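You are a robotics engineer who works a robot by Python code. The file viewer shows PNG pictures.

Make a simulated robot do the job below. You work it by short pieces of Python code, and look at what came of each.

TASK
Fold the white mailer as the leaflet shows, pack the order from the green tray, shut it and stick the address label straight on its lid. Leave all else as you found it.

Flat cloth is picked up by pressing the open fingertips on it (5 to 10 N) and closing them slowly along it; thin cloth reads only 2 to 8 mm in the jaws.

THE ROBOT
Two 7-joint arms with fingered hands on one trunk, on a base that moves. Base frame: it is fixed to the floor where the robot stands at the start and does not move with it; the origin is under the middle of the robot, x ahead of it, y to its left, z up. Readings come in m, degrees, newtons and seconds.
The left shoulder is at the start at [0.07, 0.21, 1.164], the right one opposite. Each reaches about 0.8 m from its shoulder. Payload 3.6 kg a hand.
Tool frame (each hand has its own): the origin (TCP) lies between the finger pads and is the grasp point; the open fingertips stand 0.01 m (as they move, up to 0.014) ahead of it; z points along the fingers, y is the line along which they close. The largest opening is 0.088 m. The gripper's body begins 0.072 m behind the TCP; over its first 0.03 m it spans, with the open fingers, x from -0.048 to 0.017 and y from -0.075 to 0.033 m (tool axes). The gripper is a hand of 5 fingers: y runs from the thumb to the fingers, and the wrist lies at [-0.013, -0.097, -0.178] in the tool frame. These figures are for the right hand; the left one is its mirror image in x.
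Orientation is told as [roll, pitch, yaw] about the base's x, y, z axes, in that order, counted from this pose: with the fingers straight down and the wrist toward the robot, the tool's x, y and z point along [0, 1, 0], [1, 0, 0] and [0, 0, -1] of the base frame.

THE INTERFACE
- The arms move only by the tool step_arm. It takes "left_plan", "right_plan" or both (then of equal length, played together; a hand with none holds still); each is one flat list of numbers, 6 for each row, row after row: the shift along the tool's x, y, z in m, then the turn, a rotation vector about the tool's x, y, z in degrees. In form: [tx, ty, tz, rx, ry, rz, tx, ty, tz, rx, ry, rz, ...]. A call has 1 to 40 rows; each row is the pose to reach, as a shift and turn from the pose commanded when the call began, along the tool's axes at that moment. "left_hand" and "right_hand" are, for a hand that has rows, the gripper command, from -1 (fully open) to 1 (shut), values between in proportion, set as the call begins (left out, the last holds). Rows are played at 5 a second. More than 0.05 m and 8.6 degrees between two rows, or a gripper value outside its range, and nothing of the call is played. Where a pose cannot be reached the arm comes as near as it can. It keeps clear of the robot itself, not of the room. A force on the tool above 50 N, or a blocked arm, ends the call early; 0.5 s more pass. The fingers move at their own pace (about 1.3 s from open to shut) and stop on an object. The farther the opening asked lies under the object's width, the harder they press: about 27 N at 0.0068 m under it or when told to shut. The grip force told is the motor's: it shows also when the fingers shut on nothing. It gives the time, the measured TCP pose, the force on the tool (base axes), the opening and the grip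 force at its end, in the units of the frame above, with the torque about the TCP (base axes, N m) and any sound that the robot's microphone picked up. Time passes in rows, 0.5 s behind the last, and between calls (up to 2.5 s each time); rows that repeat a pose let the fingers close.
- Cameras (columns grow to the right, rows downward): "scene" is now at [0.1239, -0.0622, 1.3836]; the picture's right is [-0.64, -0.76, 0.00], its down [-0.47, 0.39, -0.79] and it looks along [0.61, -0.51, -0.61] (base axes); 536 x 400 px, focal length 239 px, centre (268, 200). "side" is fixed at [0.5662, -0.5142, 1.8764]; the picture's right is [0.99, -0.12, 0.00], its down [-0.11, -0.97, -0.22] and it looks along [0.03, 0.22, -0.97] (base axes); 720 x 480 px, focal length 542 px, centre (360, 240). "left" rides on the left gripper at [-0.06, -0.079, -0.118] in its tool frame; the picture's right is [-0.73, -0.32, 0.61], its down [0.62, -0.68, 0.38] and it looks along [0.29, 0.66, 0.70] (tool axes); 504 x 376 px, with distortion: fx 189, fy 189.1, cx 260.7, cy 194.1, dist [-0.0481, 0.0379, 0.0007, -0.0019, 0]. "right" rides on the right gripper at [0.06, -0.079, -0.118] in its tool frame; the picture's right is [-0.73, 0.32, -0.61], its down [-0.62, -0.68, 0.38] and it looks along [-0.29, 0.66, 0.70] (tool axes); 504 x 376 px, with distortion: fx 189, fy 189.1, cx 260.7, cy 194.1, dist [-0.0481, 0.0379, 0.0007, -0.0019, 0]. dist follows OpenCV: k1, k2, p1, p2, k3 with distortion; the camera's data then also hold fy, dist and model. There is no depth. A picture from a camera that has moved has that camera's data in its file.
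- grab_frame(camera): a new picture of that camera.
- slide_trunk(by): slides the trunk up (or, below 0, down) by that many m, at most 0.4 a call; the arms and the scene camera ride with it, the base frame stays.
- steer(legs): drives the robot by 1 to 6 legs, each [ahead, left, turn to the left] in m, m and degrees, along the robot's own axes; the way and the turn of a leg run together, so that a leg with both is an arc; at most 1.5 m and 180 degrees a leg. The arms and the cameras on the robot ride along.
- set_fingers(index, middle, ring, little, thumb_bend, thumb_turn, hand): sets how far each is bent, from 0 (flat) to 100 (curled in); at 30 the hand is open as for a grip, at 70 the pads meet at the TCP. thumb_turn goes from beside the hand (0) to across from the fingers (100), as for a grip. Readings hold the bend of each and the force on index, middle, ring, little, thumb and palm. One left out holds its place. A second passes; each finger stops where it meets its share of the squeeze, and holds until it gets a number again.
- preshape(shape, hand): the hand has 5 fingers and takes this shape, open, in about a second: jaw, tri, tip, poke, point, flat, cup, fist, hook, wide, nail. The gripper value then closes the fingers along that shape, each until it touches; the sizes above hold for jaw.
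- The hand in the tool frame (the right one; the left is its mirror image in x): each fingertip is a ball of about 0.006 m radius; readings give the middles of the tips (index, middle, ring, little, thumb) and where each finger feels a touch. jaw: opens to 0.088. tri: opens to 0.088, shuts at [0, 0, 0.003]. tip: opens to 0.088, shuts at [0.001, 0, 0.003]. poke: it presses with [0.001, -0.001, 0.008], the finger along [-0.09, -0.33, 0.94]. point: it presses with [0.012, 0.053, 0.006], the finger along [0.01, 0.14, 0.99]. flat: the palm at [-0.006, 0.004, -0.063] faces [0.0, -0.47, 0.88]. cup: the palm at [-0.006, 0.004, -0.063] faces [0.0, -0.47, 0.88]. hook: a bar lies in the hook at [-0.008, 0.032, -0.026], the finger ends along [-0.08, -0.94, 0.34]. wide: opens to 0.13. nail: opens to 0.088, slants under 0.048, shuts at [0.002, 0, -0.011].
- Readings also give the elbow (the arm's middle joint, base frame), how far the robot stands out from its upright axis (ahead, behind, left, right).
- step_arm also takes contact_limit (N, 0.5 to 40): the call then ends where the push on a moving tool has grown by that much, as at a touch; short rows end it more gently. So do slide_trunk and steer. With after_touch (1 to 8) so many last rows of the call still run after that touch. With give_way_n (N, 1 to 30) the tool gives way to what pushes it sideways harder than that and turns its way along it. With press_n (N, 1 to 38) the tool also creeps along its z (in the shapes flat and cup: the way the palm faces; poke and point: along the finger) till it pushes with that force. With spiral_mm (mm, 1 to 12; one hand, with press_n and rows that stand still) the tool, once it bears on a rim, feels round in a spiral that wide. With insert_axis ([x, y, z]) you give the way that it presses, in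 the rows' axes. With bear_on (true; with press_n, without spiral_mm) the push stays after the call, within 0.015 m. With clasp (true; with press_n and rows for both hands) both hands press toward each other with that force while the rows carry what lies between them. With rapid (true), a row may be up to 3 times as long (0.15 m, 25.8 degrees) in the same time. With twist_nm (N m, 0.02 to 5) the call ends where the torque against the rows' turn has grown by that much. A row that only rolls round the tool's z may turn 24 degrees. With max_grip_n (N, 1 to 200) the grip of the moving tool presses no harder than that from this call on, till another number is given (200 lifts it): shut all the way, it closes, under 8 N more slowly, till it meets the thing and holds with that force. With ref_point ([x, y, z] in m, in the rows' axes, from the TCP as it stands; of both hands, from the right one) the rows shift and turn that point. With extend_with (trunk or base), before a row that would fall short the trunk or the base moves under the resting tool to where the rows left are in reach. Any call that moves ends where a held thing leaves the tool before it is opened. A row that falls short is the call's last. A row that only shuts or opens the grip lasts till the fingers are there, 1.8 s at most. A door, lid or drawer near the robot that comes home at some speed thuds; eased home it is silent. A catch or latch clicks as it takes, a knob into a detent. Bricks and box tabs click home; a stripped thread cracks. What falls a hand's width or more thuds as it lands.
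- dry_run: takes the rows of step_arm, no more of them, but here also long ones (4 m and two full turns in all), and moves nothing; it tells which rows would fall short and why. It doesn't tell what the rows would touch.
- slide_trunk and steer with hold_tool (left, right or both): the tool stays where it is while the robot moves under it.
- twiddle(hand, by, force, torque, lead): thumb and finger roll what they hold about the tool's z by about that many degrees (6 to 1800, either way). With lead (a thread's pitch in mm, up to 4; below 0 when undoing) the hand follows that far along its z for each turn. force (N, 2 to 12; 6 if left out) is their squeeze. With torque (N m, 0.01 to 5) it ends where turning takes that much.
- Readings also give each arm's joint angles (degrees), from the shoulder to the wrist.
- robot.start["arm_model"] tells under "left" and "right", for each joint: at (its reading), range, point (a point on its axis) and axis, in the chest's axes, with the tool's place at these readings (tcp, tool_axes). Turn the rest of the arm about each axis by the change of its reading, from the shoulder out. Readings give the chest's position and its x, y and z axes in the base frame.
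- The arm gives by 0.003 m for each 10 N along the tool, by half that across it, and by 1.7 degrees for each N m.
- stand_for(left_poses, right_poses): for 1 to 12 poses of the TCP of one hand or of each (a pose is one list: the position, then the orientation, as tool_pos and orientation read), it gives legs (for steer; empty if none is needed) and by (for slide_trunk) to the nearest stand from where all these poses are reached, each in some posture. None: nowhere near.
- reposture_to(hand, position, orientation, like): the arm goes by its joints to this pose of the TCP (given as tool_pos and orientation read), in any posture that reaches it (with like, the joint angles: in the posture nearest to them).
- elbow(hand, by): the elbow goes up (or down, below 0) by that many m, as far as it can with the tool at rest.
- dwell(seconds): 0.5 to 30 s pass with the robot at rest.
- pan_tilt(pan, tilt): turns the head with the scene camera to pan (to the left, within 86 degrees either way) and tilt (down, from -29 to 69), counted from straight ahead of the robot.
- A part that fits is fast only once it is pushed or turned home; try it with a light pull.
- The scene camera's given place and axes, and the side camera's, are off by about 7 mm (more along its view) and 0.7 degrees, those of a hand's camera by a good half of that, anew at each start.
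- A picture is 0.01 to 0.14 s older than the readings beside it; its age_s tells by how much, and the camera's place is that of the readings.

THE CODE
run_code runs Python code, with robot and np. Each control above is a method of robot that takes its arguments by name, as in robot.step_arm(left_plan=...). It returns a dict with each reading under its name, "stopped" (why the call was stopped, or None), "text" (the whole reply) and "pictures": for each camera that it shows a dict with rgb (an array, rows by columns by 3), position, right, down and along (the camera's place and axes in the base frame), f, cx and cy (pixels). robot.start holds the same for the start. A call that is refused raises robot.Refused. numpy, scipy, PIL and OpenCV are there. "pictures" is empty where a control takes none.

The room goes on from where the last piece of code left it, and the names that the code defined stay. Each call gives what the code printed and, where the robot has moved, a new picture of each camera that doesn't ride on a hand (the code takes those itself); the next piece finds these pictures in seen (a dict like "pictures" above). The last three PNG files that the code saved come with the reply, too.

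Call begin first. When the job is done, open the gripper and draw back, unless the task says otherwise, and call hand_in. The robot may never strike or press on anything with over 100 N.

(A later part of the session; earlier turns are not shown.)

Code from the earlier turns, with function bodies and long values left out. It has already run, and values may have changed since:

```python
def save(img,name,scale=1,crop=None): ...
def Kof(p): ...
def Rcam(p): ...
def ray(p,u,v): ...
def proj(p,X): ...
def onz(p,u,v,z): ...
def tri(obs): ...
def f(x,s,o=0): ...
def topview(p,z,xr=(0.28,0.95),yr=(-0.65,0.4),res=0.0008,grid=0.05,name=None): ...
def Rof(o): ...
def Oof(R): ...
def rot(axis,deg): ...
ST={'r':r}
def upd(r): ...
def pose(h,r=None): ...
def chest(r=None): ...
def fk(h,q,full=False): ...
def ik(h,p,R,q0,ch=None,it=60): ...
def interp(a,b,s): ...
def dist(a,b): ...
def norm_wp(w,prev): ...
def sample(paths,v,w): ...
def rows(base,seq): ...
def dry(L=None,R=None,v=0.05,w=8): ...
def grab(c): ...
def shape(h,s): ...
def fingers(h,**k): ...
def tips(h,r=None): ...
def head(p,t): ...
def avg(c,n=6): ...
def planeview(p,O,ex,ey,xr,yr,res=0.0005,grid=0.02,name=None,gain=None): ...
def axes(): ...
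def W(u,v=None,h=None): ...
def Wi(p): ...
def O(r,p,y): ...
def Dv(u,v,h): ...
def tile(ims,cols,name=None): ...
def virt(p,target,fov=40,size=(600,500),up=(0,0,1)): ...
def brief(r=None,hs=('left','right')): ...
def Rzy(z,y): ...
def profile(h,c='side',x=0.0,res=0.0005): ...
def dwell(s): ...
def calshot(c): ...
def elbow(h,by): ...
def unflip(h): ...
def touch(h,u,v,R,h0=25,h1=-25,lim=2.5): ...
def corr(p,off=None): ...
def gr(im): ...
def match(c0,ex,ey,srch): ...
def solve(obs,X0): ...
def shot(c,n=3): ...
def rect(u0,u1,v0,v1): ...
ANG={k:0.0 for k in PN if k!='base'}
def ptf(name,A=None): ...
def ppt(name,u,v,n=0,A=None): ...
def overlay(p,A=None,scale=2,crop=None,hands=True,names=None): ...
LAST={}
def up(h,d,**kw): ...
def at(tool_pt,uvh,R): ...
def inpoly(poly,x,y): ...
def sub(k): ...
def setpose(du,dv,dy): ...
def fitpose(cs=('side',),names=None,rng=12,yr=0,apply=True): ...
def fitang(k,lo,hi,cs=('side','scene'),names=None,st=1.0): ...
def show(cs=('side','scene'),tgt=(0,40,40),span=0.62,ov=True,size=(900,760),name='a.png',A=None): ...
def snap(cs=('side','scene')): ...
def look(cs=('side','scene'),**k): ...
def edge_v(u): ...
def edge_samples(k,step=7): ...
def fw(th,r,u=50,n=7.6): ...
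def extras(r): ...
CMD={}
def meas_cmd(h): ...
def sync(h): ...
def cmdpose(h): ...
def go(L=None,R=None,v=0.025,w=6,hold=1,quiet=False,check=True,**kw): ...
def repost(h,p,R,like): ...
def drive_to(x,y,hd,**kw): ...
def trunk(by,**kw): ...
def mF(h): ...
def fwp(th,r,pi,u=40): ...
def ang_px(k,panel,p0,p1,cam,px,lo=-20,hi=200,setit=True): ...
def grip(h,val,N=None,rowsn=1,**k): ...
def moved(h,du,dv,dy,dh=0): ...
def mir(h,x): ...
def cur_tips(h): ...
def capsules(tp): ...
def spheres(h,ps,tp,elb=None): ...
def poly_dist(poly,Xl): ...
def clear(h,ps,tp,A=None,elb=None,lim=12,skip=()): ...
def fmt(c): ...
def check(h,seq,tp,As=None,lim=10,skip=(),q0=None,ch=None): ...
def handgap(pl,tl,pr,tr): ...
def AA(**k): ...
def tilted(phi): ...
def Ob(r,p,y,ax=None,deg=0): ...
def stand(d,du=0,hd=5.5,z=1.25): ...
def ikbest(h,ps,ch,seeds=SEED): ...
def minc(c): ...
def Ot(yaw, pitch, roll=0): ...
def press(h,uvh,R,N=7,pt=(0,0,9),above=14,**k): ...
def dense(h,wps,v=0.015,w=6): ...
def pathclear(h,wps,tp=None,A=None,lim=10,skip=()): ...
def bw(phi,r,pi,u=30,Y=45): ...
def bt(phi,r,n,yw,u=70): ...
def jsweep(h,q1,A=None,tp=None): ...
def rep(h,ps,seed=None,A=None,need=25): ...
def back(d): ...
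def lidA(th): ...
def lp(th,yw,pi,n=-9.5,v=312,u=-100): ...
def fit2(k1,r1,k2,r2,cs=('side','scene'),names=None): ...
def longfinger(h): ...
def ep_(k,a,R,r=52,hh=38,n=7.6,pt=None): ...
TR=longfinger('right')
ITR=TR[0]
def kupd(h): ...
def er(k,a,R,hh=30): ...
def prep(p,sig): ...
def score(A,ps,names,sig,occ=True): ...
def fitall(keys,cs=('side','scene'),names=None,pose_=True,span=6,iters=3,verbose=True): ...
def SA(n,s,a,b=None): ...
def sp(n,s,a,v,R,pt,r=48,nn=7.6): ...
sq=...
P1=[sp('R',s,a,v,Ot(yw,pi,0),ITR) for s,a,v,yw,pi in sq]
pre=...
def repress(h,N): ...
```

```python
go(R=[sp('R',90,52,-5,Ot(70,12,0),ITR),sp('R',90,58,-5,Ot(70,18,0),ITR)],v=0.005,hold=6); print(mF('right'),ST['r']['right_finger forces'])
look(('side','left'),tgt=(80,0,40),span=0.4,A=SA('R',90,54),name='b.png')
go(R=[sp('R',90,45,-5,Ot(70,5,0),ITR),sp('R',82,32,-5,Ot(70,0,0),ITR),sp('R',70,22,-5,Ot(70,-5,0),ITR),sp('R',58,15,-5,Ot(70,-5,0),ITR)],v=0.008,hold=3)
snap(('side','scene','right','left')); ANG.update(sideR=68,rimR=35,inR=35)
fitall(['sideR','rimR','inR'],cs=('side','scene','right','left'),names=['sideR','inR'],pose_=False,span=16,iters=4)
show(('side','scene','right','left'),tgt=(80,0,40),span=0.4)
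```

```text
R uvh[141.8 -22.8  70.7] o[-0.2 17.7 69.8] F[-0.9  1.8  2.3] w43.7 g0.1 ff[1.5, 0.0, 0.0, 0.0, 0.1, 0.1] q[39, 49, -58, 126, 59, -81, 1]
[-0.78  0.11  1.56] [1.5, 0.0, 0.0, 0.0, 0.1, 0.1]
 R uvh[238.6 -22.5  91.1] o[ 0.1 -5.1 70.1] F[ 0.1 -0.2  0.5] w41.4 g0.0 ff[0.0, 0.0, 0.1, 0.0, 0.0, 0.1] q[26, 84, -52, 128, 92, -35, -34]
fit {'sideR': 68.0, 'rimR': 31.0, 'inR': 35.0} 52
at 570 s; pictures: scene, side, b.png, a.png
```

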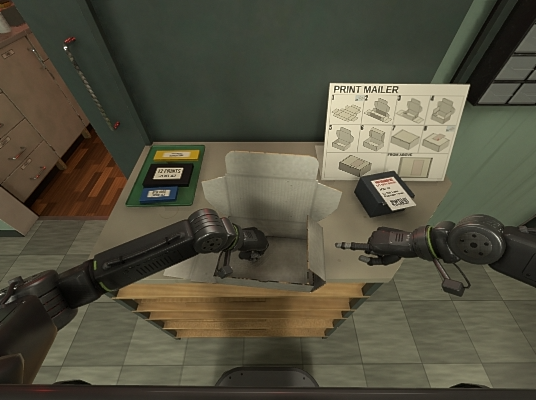

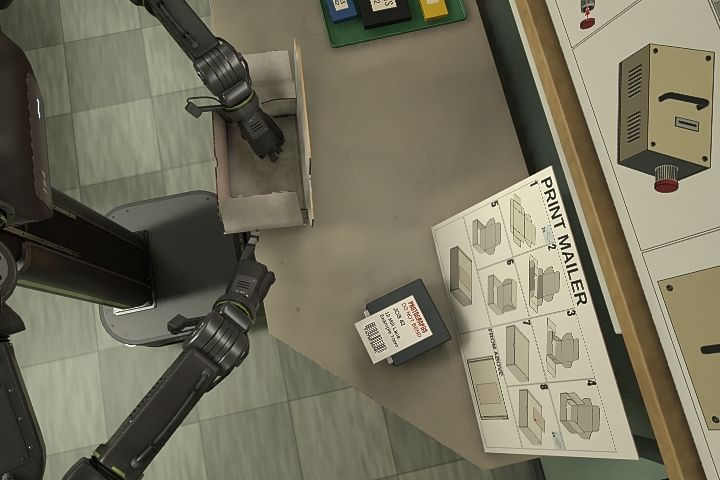

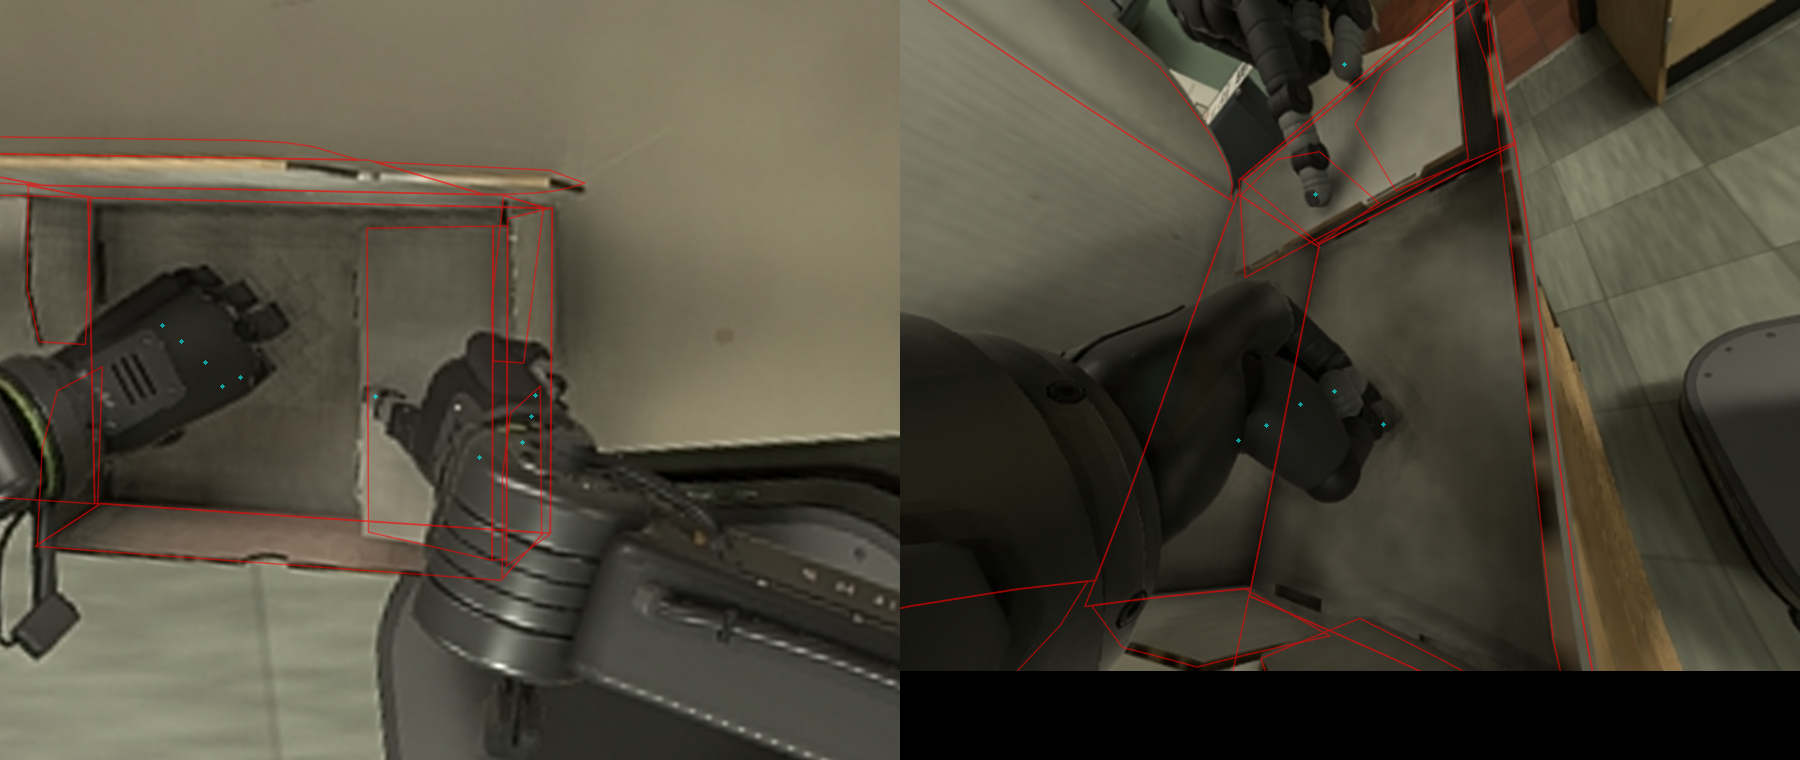

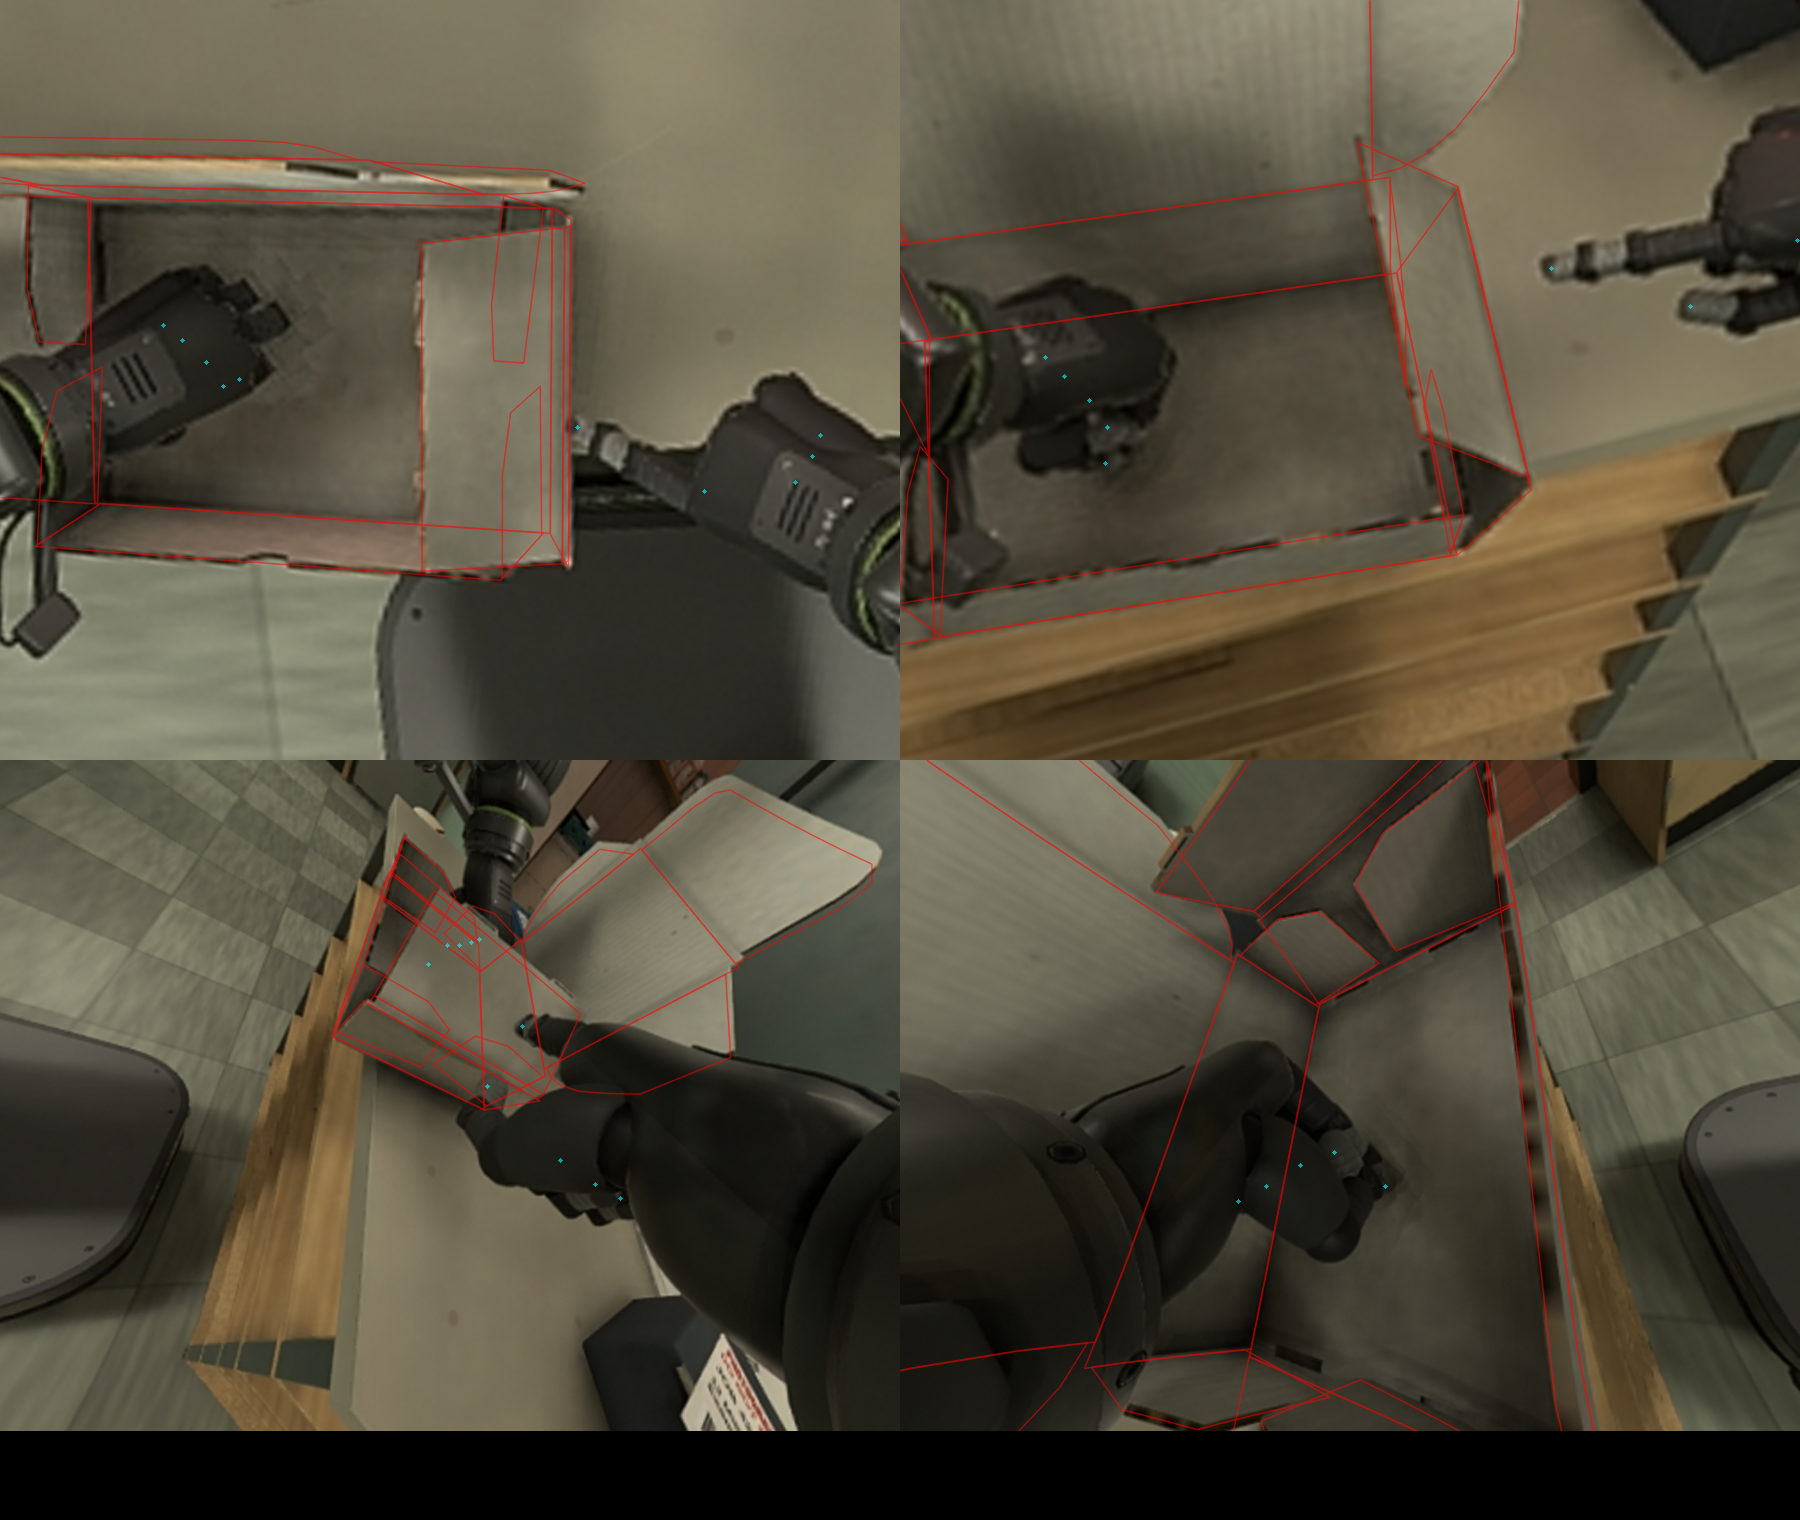

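```python
fitall(['back','front','lid'],cs=('side','scene'),span=3,iters=2)
go(R=at(ITR,(190,-5,150),Ot(75,-5,0)),quiet=True)
shape('right','jaw'); grip('right',-0.25,N=12,rowsn=5); print(np.round(cur_tips('right')).tolist())
def jawtips(op):
    d=op/2+6; return [[5,d,3],[-9,d,3],[-23,d,0],[-36,d,-12],[0,-d,2.5]]
def jawpose(n,F,T,v=-10,yaw=90):
    sg=1 if n=='R' else -1; F=np.array(F,float);T=np.array(T,float); d=F-T; pi=-np.degrees(np.arctan2(d[1],-d[0])); m=(F+T)/2
    return at((0,0,3),(sg*m[0],v,m[1]),Ot(sg*yaw,pi,0)), np.linalg.norm(d)-12
def flapF(s,f,r,n=7.6):
    p=ppt('inR',192.5+r,0,-n,SA('R',s,f/2)); return np.array([p[0],p[2]])
def thumb_for(F,D,u=124.5):
    return np.array([u,F[1]-np.sqrt(max(D*D-(u-F[0])**2,0))])
D=67
F0=flapF(68,66,46,22); F1=flapF(68,66,46); F2=flapF(80,68,46)
J=[(F0,F0+D*np.array([np.cos(.62),-np.sin(.62)]),68,66),(F1,F1+D*np.array([np.cos(.62),-np.sin(.62)]),68,66),(F2,F2+D*np.array([np.cos(.66),-np.sin(.66)]),80,68)]
for f_,r_ in ((72,46),(90,48),(105,50),(120,51)):
    F=flapF(90,f_,r_); J.append((F,thumb_for(F,D),90,f_))
for F,T,s,f_ in J: print(s,f_,F.round(0),T.round(0),np.round(jawpose('R',F,T)[1]))
PJ=[jawpose('R',F,T)[0] for F,T,*_ in J]
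check('right',PJ,jawtips(55),[SA('R',s,f_/2) for *_,s,f_ in J],lim=6)
print(handgap(pose('left'),cur_tips('left'),PJ[-1],jawtips(55))); pathclear('right',PJ[:1]); dry(R=PJ)
```

```text
fit {'back': 82.2, 'front': 83.8, 'lid': 0.4, '_u': 0.0, '_v': -0.8, '_y': 0.8} 261
 R uvh[265.5 -17.6 126.3] o[-0.  -4.9 74.8] F[-0.8  0.5 -0.1] w56.4 g0.0 ff[0.0, 0.0, 0.0, 0.0, 0.1, 0.0] q[28, 88, -48, 125, 109, -43, -50]
[[5.0, 34.0, 4.0], [-8.0, 34.0, 3.0], [-23.0, 34.0, 0.0], [-37.0, 37.0, -10.0], [0.0, -34.0, 3.0]]
68 66 [125. 121.] [179.  82.] 55.0
68 66 [114. 111.] [169.  72.] 55.0
80 68 [ 90. 107.] [143.  66.] 55.0
90 72 [70. 98.] [124.  59.] 55.0
90 90 [63. 84.] [124.  57.] 55.0
90 105 [60. 70.] [124.  51.] 55.0
90 120 [62. 56.] [124.  32.] 55.0
  0 r ik 0mm m26 q[9, 58, -28, 110, 125, -55, -81] | 
  1 r ik 0mm m23 q[7, 52, -24, 109, 119, -58, -78] | middle-inR:-0 index-inR:-0 ring-inR:3
  2 r ik 0mm m24 q[7, 47, -25, 108, 116, -57, -78] | middle-inR:-0 index-inR:-0 ring-inR:3
  3 r ik 0mm m26 q[9, 45, -28, 109, 112, -55, -75] | middle-inR:-0 index-inR:-0 thumb-sideR:0 thumb-efR:2 ring-inR:3
  4 r ik 0mm m30 q[20, 50, -40, 113, 99, -51, -59] | middle-inR:-0 index-inR:-0 thumb-sideR:0 thumb-efR:2 ring-inR:2
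  5 r ik 0mm m30 q[27, 51, -49, 114, 91, -51, -50] | middle-inR:-0 index-inR:-0 thumb-sideR:0 thumb-efR:2 ring-inR:2
  6 r ik 0mm m33 q[23, 51, -47, 110, 98, -48, -61] | middle-inR:-0 index-inR:-0 thumb-sideR:0 ring-inR:2 thumb-efR:2
(47, 'palm', 'middle')
 path right 
dry: every row is in reach
right fingertips at the last pose, as now bent (base frame): [[0.401, -0.179, 0.905], [0.415, -0.178, 0.906], [0.429, -0.179, 0.909], [0.442, -0.181, 0.919], [0.407, -0.242, 0.882]]
at 575 s; pictures: scene, side
```

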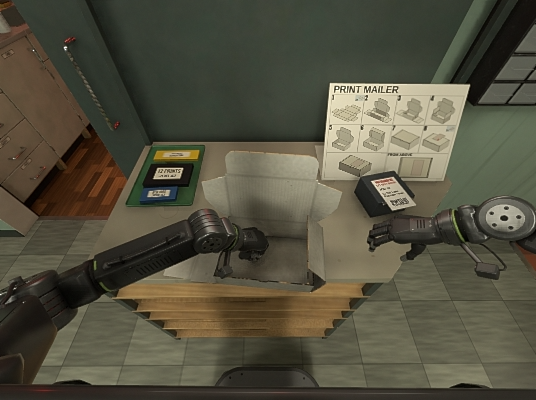

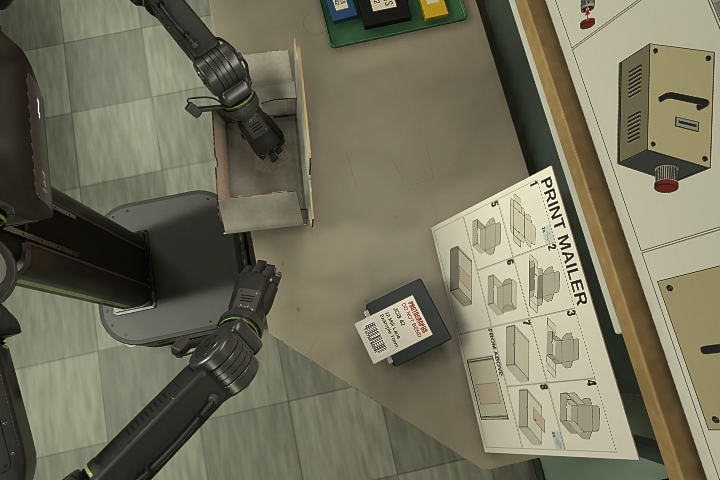

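```python
repress('left',14)
go(R=PJ[0],quiet=True)
go(R=PJ[1:4],v=0.006,hold=4); print(mF('right'))
go(R=PJ[4:],v=0.005,hold=4); print(mF('right'),mF('left'))
look(('side','scene','right','left'),tgt=(80,0,40),span=0.4,A=SA('R',90,60))
```

```text
press left [ 1.31  1.26 12.6 ]
 R uvh[99.5 -8.4 81.7] o[ -0.2 -36.5  90.3] F[-0.5 -0.3  0.3] w56.5 g0.1 ff[0.1, 0.7, 0.1, 0.1, 0.0, 0.0] q[22, 56, -49, 109, 128, -43, -84]
[0.27 0.2  0.33]
 R uvh[ 95.1 -10.   45.7] o[  0.1 -21.4  89.9] F[ 0.4 -1.1  2. ] w56.5 g0.0 ff[1.2, 0.8, 0.1, 0.1, 0.0, 0.0] q[34, 56, -63, 111, 105, -39, -63]
[-0.35 -0.12  2.39] [ 0.21  0.58 12.41]
at 586 s; pictures: scene, side, a.png
```

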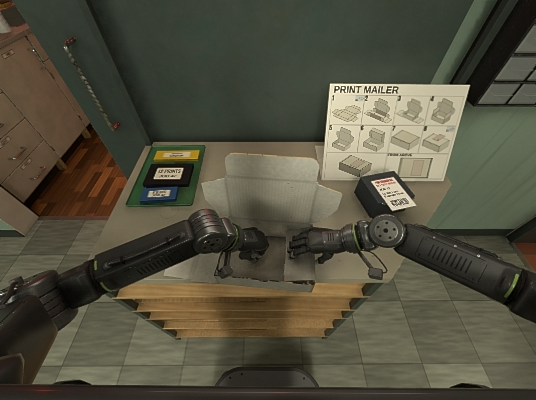

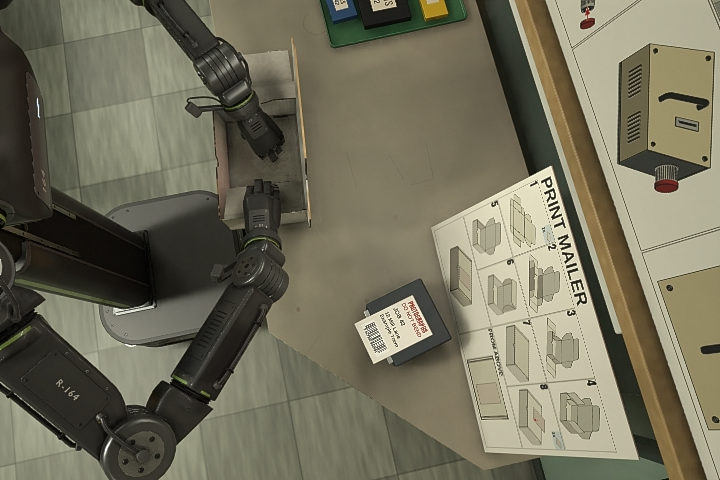

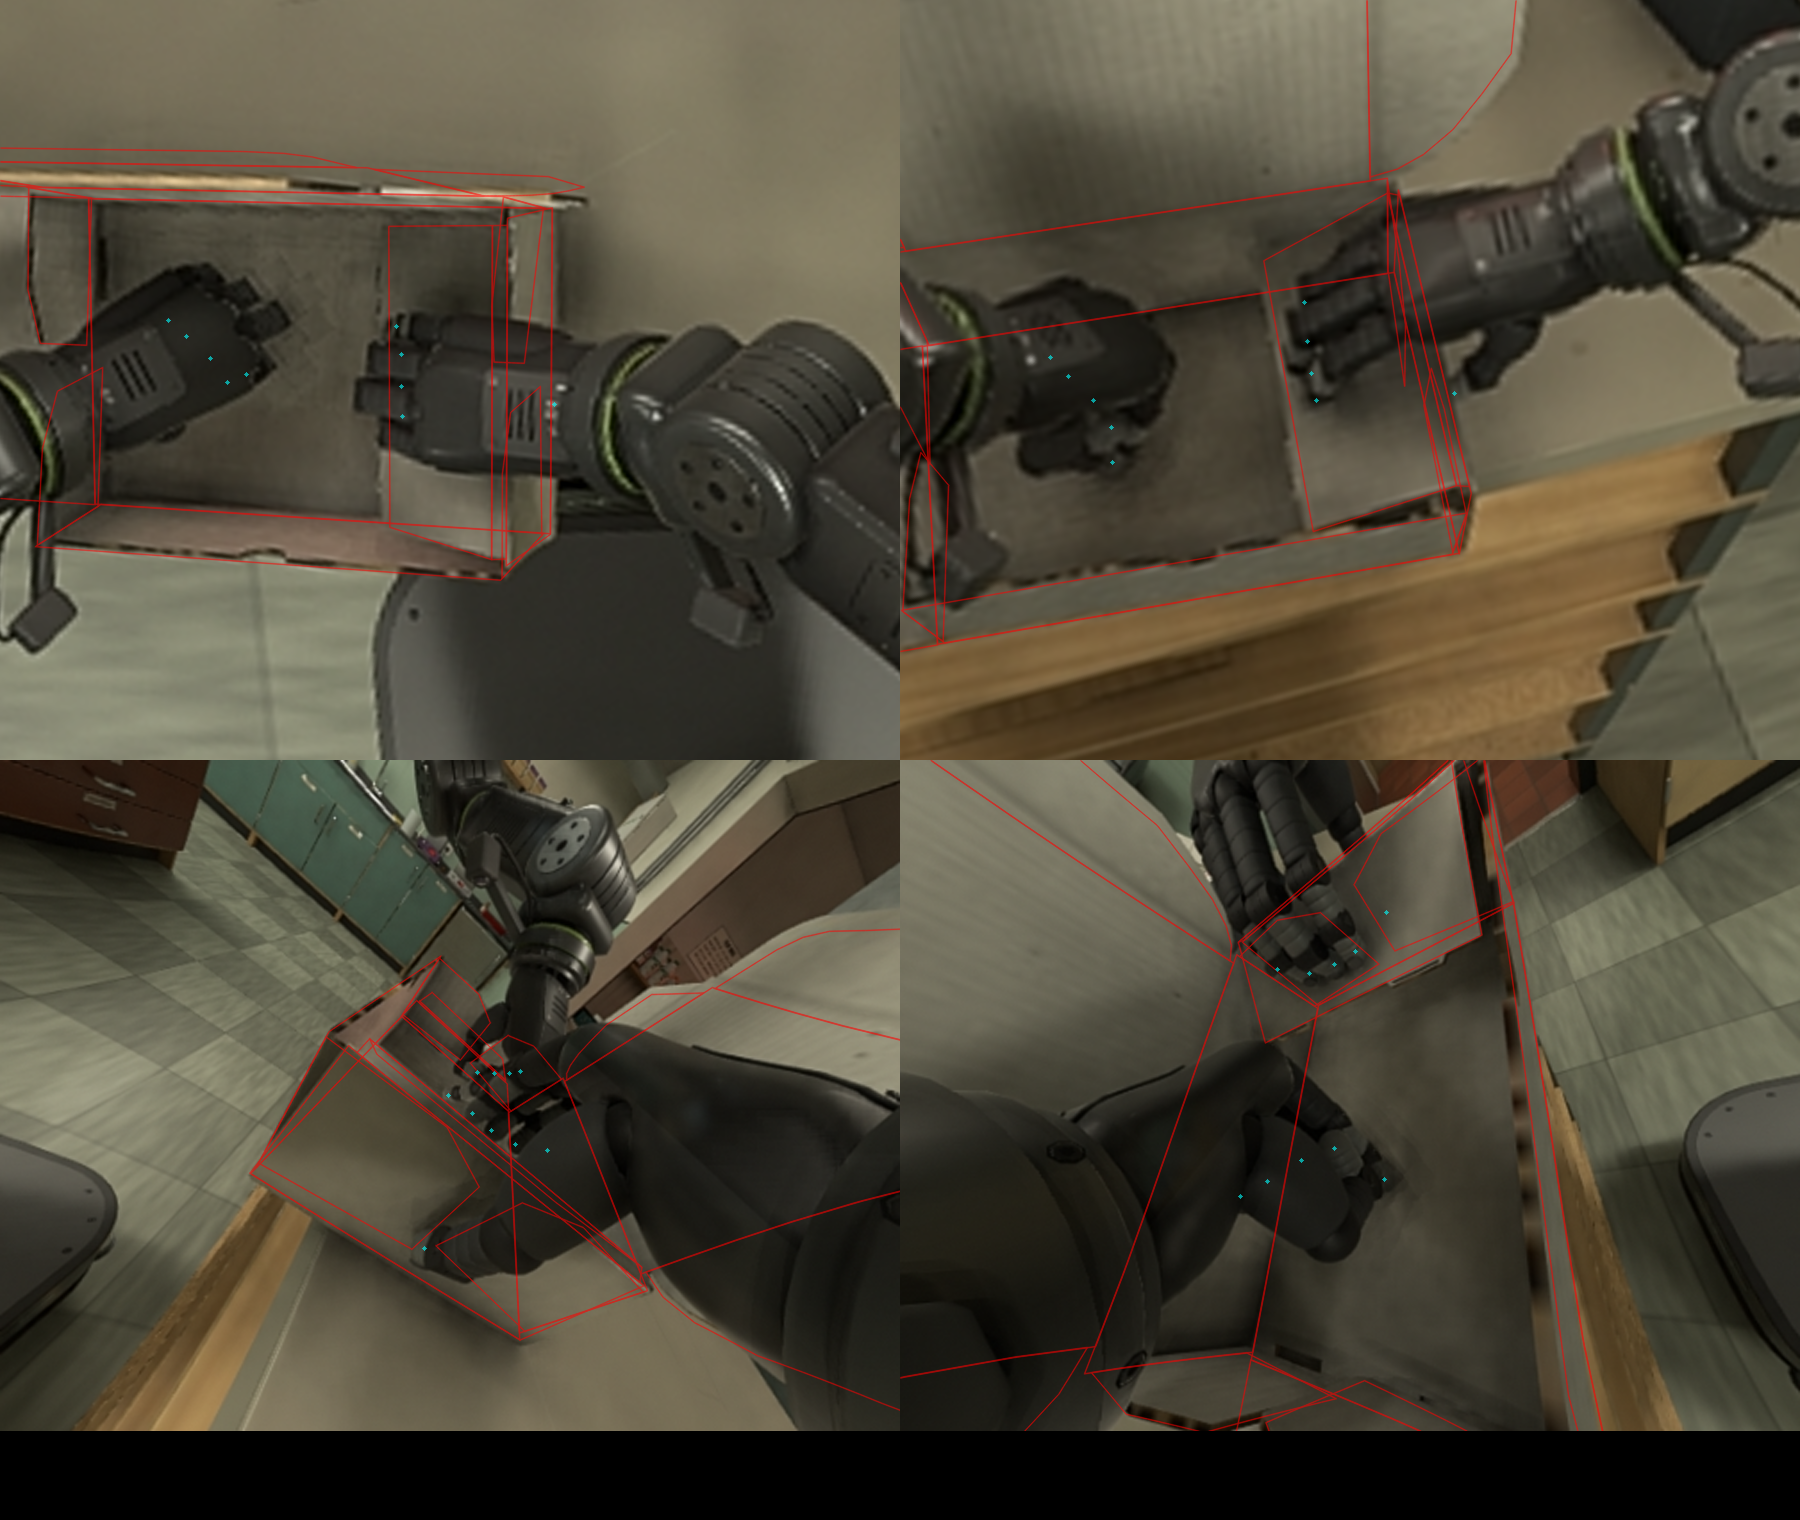

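```python
def roll_close(n,steps,N=15):
    h='right' if n=='R' else 'left'; K=n
    for f_,r_,Th in steps:
        F=flapF(90,f_,r_); ps,op=jawpose(n,F,(124,Th)); val=float(np.clip(1-op/45,-1,1))
        go(**{K:ps,h+'_hand':val},v=0.004,w=4,hold=5,quiet=True,max_grip_n=N)
        r=ST['r']; print(f_,'op %.0f'%op,'w %.1f'%(r[h+'_gripper_width']*1000),r[h+'_grasp_force'],r[h+'_finger forces'],mF(h),Wi(tips(h))[[1,4]].round(0).tolist())
roll_close('R',[(130,50,31),(140,50,29),(150,49,27),(160,49,26),(170,48,25)])
look(('side','left'),tgt=(80,0,40),span=0.4,A=SA('R',90,85),name='b.png')
roll_close('R',[(180,48,24)])
r=grip('right',1,N=18,rowsn=6); print(r['text'][-300:])
look(('side','scene','right','left'),tgt=(80,0,40),span=0.4,A=SA('R',90,90))
```

```text
130 op 48 w 44.2 0.8 [1.1, 0.6, 0.1, 0.1, 1.6, 0.0] [0.83 0.02 0.92] [[68.0, 0.0, 47.0], [123.0, -8.0, 31.0]]
140 op 42 w 39.0 0.7 [0.9, 0.6, 0.1, 0.0, 1.4, 0.0] [1.39 0.9  2.24] [[73.0, 1.0, 41.0], [124.0, -9.0, 32.0]]
150 op 34 w 32.3 0.6 [0.9, 0.8, 0.0, 0.0, 0.1, 0.0] [ 1.74 -0.21  1.95] [[78.0, -1.0, 33.0], [122.0, -11.0, 27.0]]
160 op 27 w 27.4 7.3 [1.1, 0.8, 0.1, 0.1, 0.6, 0.1] [ 0.66 -0.64  1.93] [[84.0, -0.0, 30.0], [120.0, -10.0, 28.0]]
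170 op 19 w 21.6 13.0 [8.2, 4.7, 0.5, 1.2, 8.8, 0.0] [-3.64  2.05  3.19] [[89.0, -2.0, 28.0], [120.0, -9.0, 29.0]]
  OFF right [0.0053 0.8307]
180 op 10 w 20.8 14.7 [11.4, 7.5, 1.2, 1.3, 9.7, 0.0] [-9.04  1.18  6.28] [[90.0, -1.0, 27.0], [122.0, -10.0, 27.0]]
  OFF right [0.0054 0.8307]
 R uvh[108.2 -10.1  29.7] o[-0.5  0.2 90.3] F[-10.    1.4   5.3] w20.3 g18.0 ff[12.3, 7.5, 2.5, 1.0, 11.9, 0.0] q[45, 52, -72, 115, 78, -51, -34]
, -180.0]
trunk travel left (down, up): [-0.781, 0.159]
robot x, y, heading: [0.0075, -0.1624, 5.2]
stands out: [0.466, 0.267, 0.448, 0.506]
chest position: [0.0104, -0.1577, 1.2455]
chest axes: [[0.9957, 0.0931, -0.0009], [-0.0931, 0.9957, -0.001], [0.0008, 0.0011, 1.0]]
head pan, tilt: [0.1, 50.1]
at 599 s; pictures: scene, side, b.png, a.png
```

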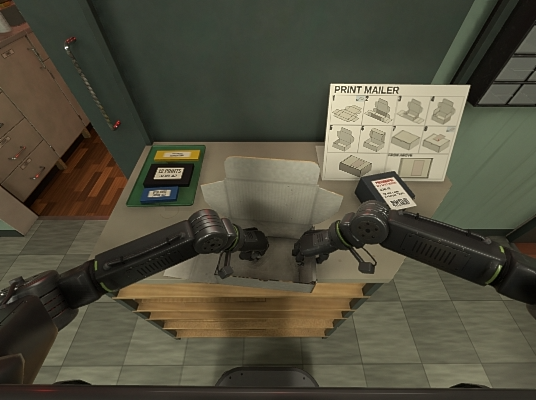

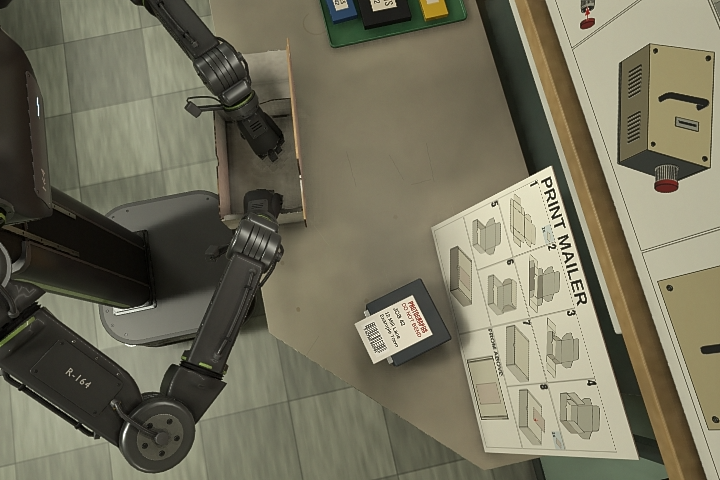

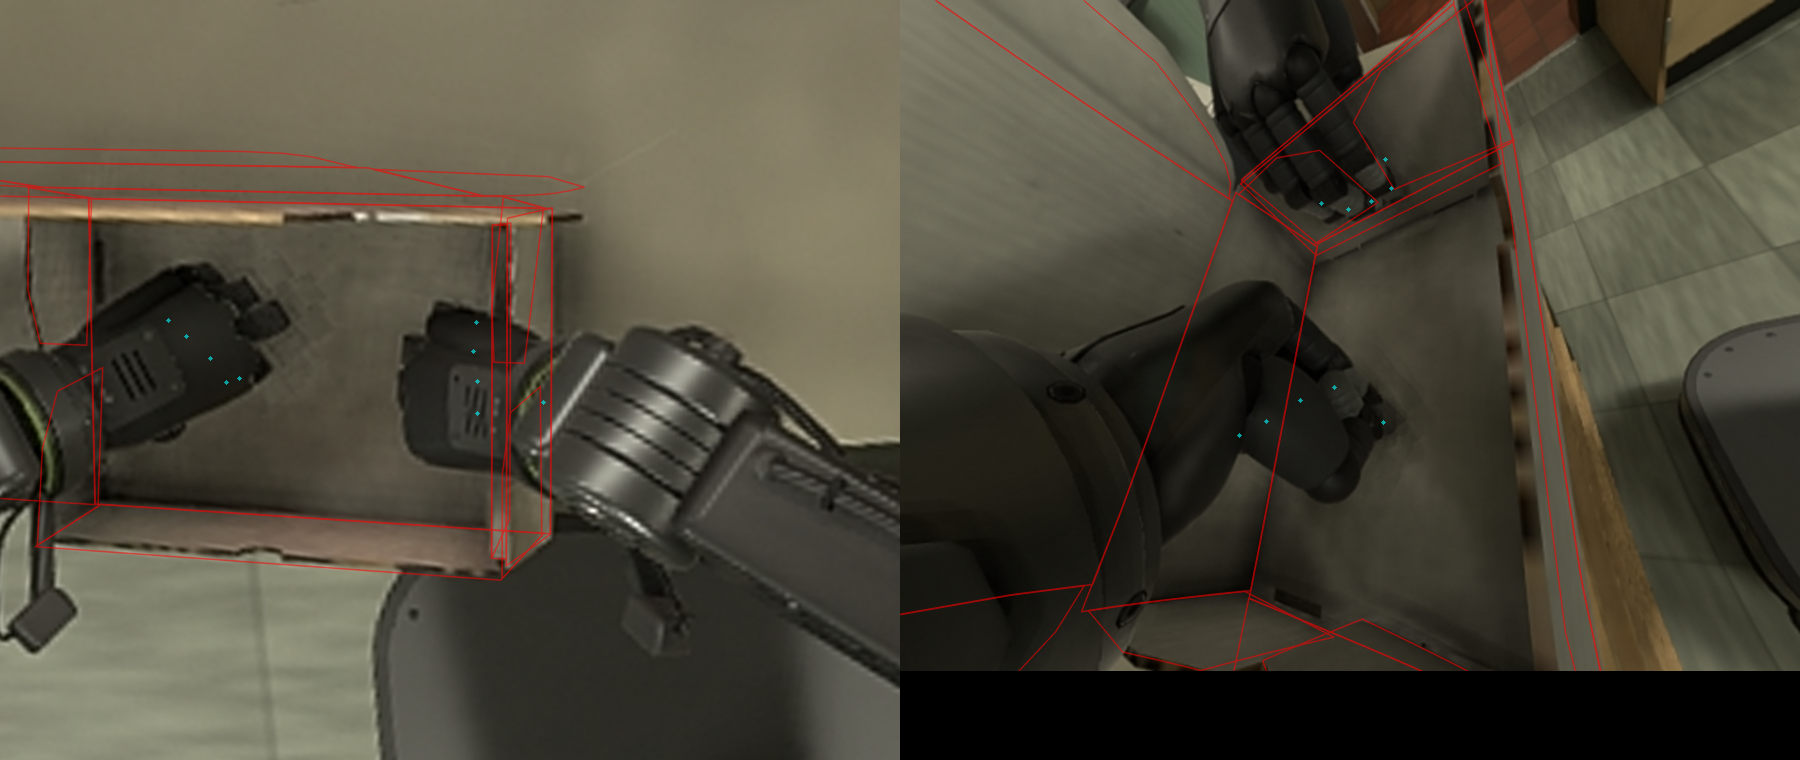

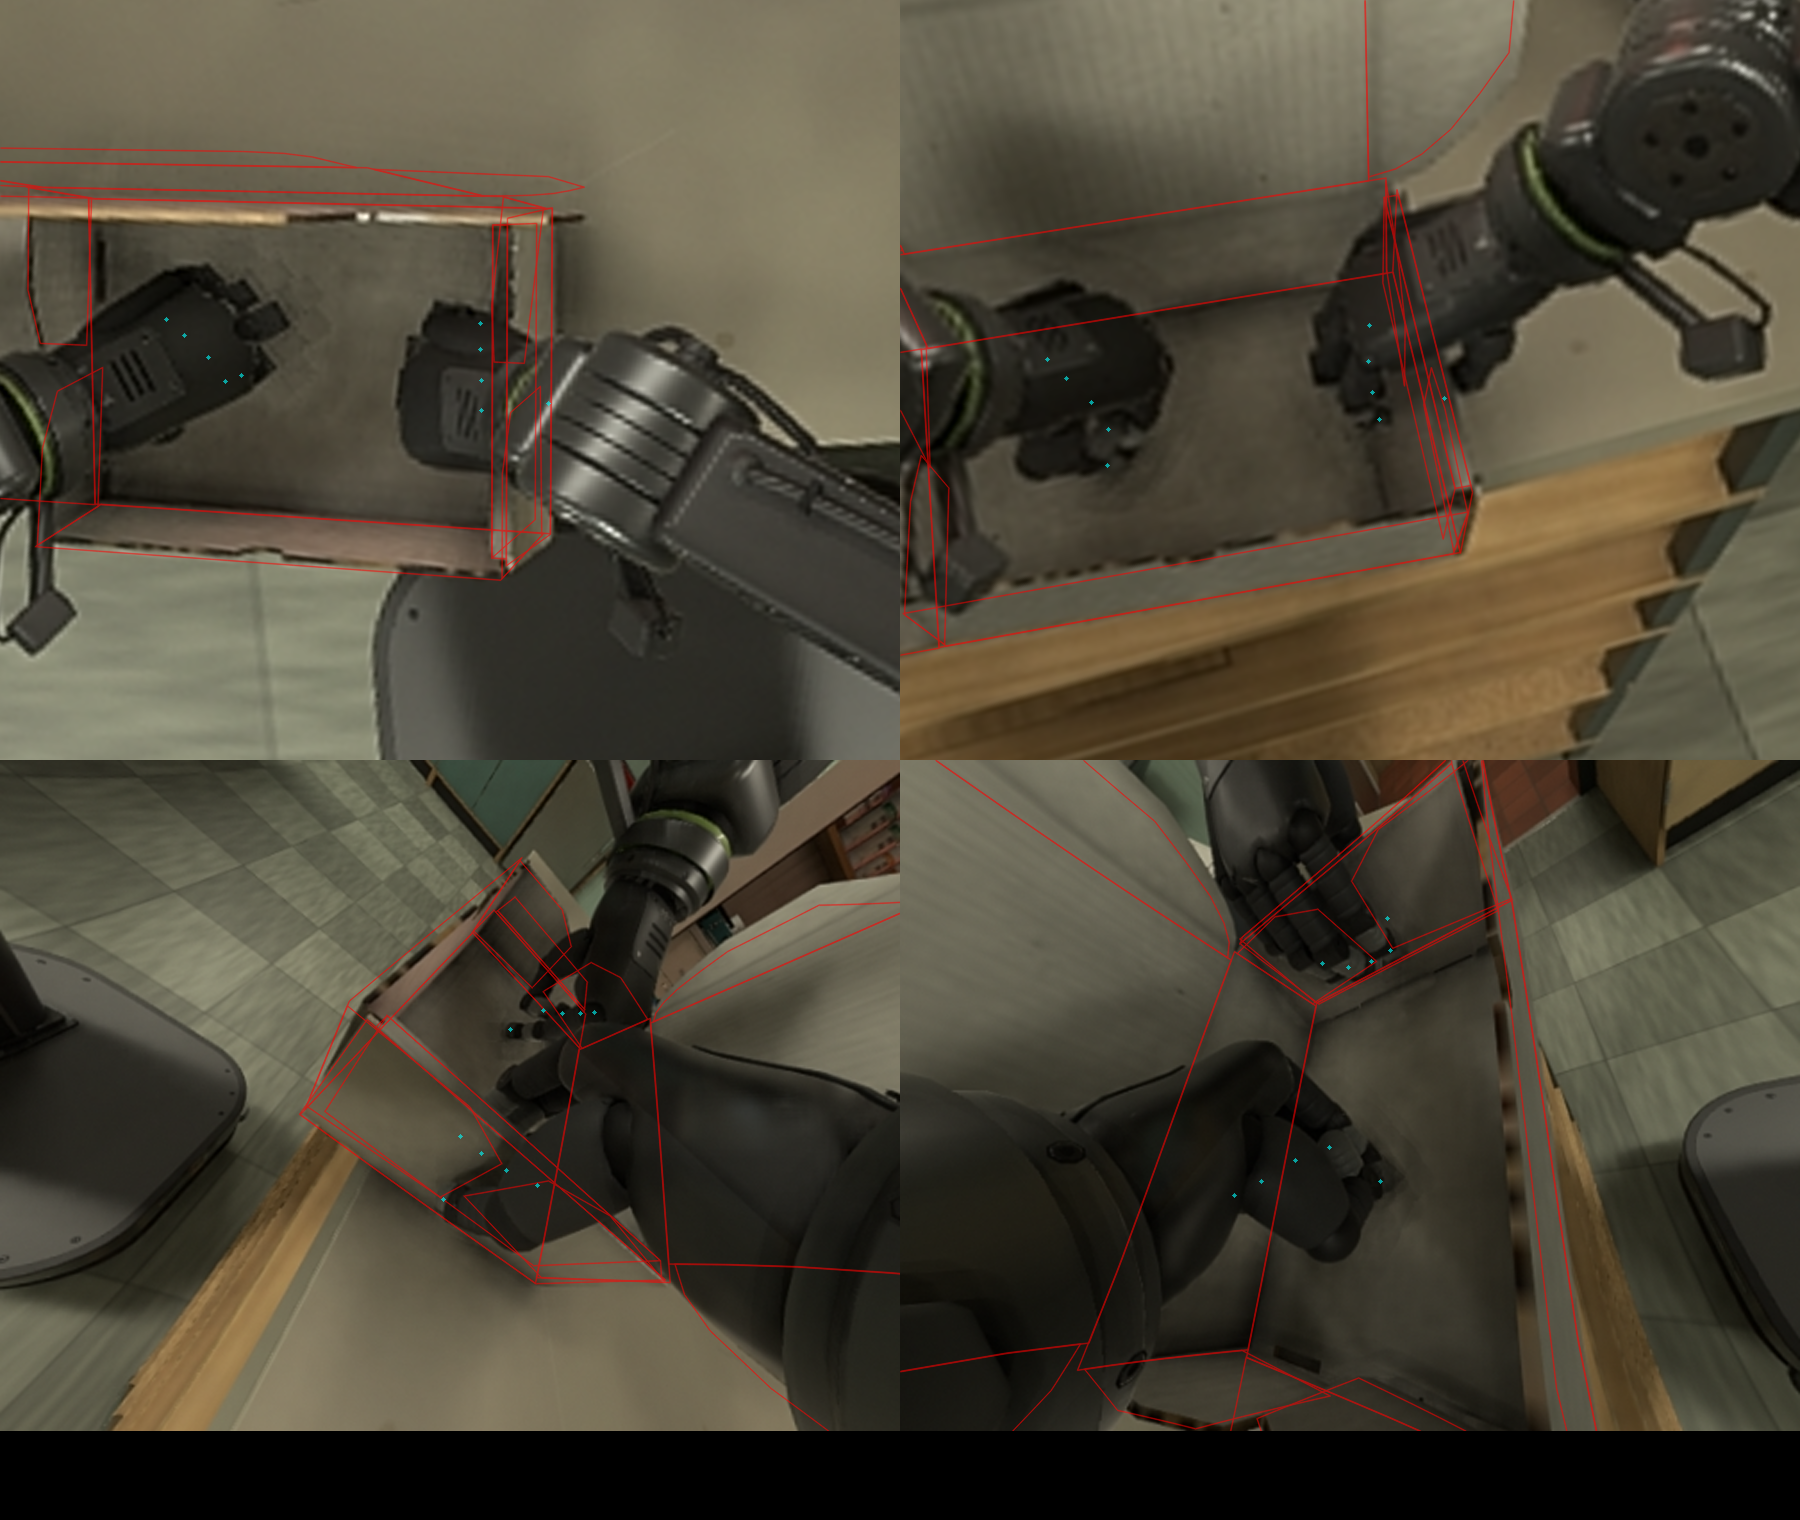

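```python
def zoom(c,tgt,span,size=(900,760),gain=None,ov=False,A=None,up=(0,0,1)):
    p=LAST[c]; d=np.linalg.norm(W(tgt)-p['position']); q=virt(p,W(tgt),np.degrees(2*np.arctan(span/2000/d)),size,up=up)
    im=q['rgb'].astype(float); lo,hi=np.percentile(im,[1,99.5]); q['rgb']=(np.clip((im-lo)/(hi-lo),0,1)**0.7*255).astype(np.uint8); LAST['z'+c]=q
    return overlay(q,A,1) if ov else q['rgb']
for c in ('left','right','scene','side'): LAST[c]=shot(c,6)
tile([zoom('right',(112,-72,55),80),zoom('left',(100,-10,25),170),zoom('scene',(108,-50,40),130),zoom('side',(108,0,50),220,up=axes()[:,1])],2,'a.png');
```

```text
at 599 s; pictures: a.png
```

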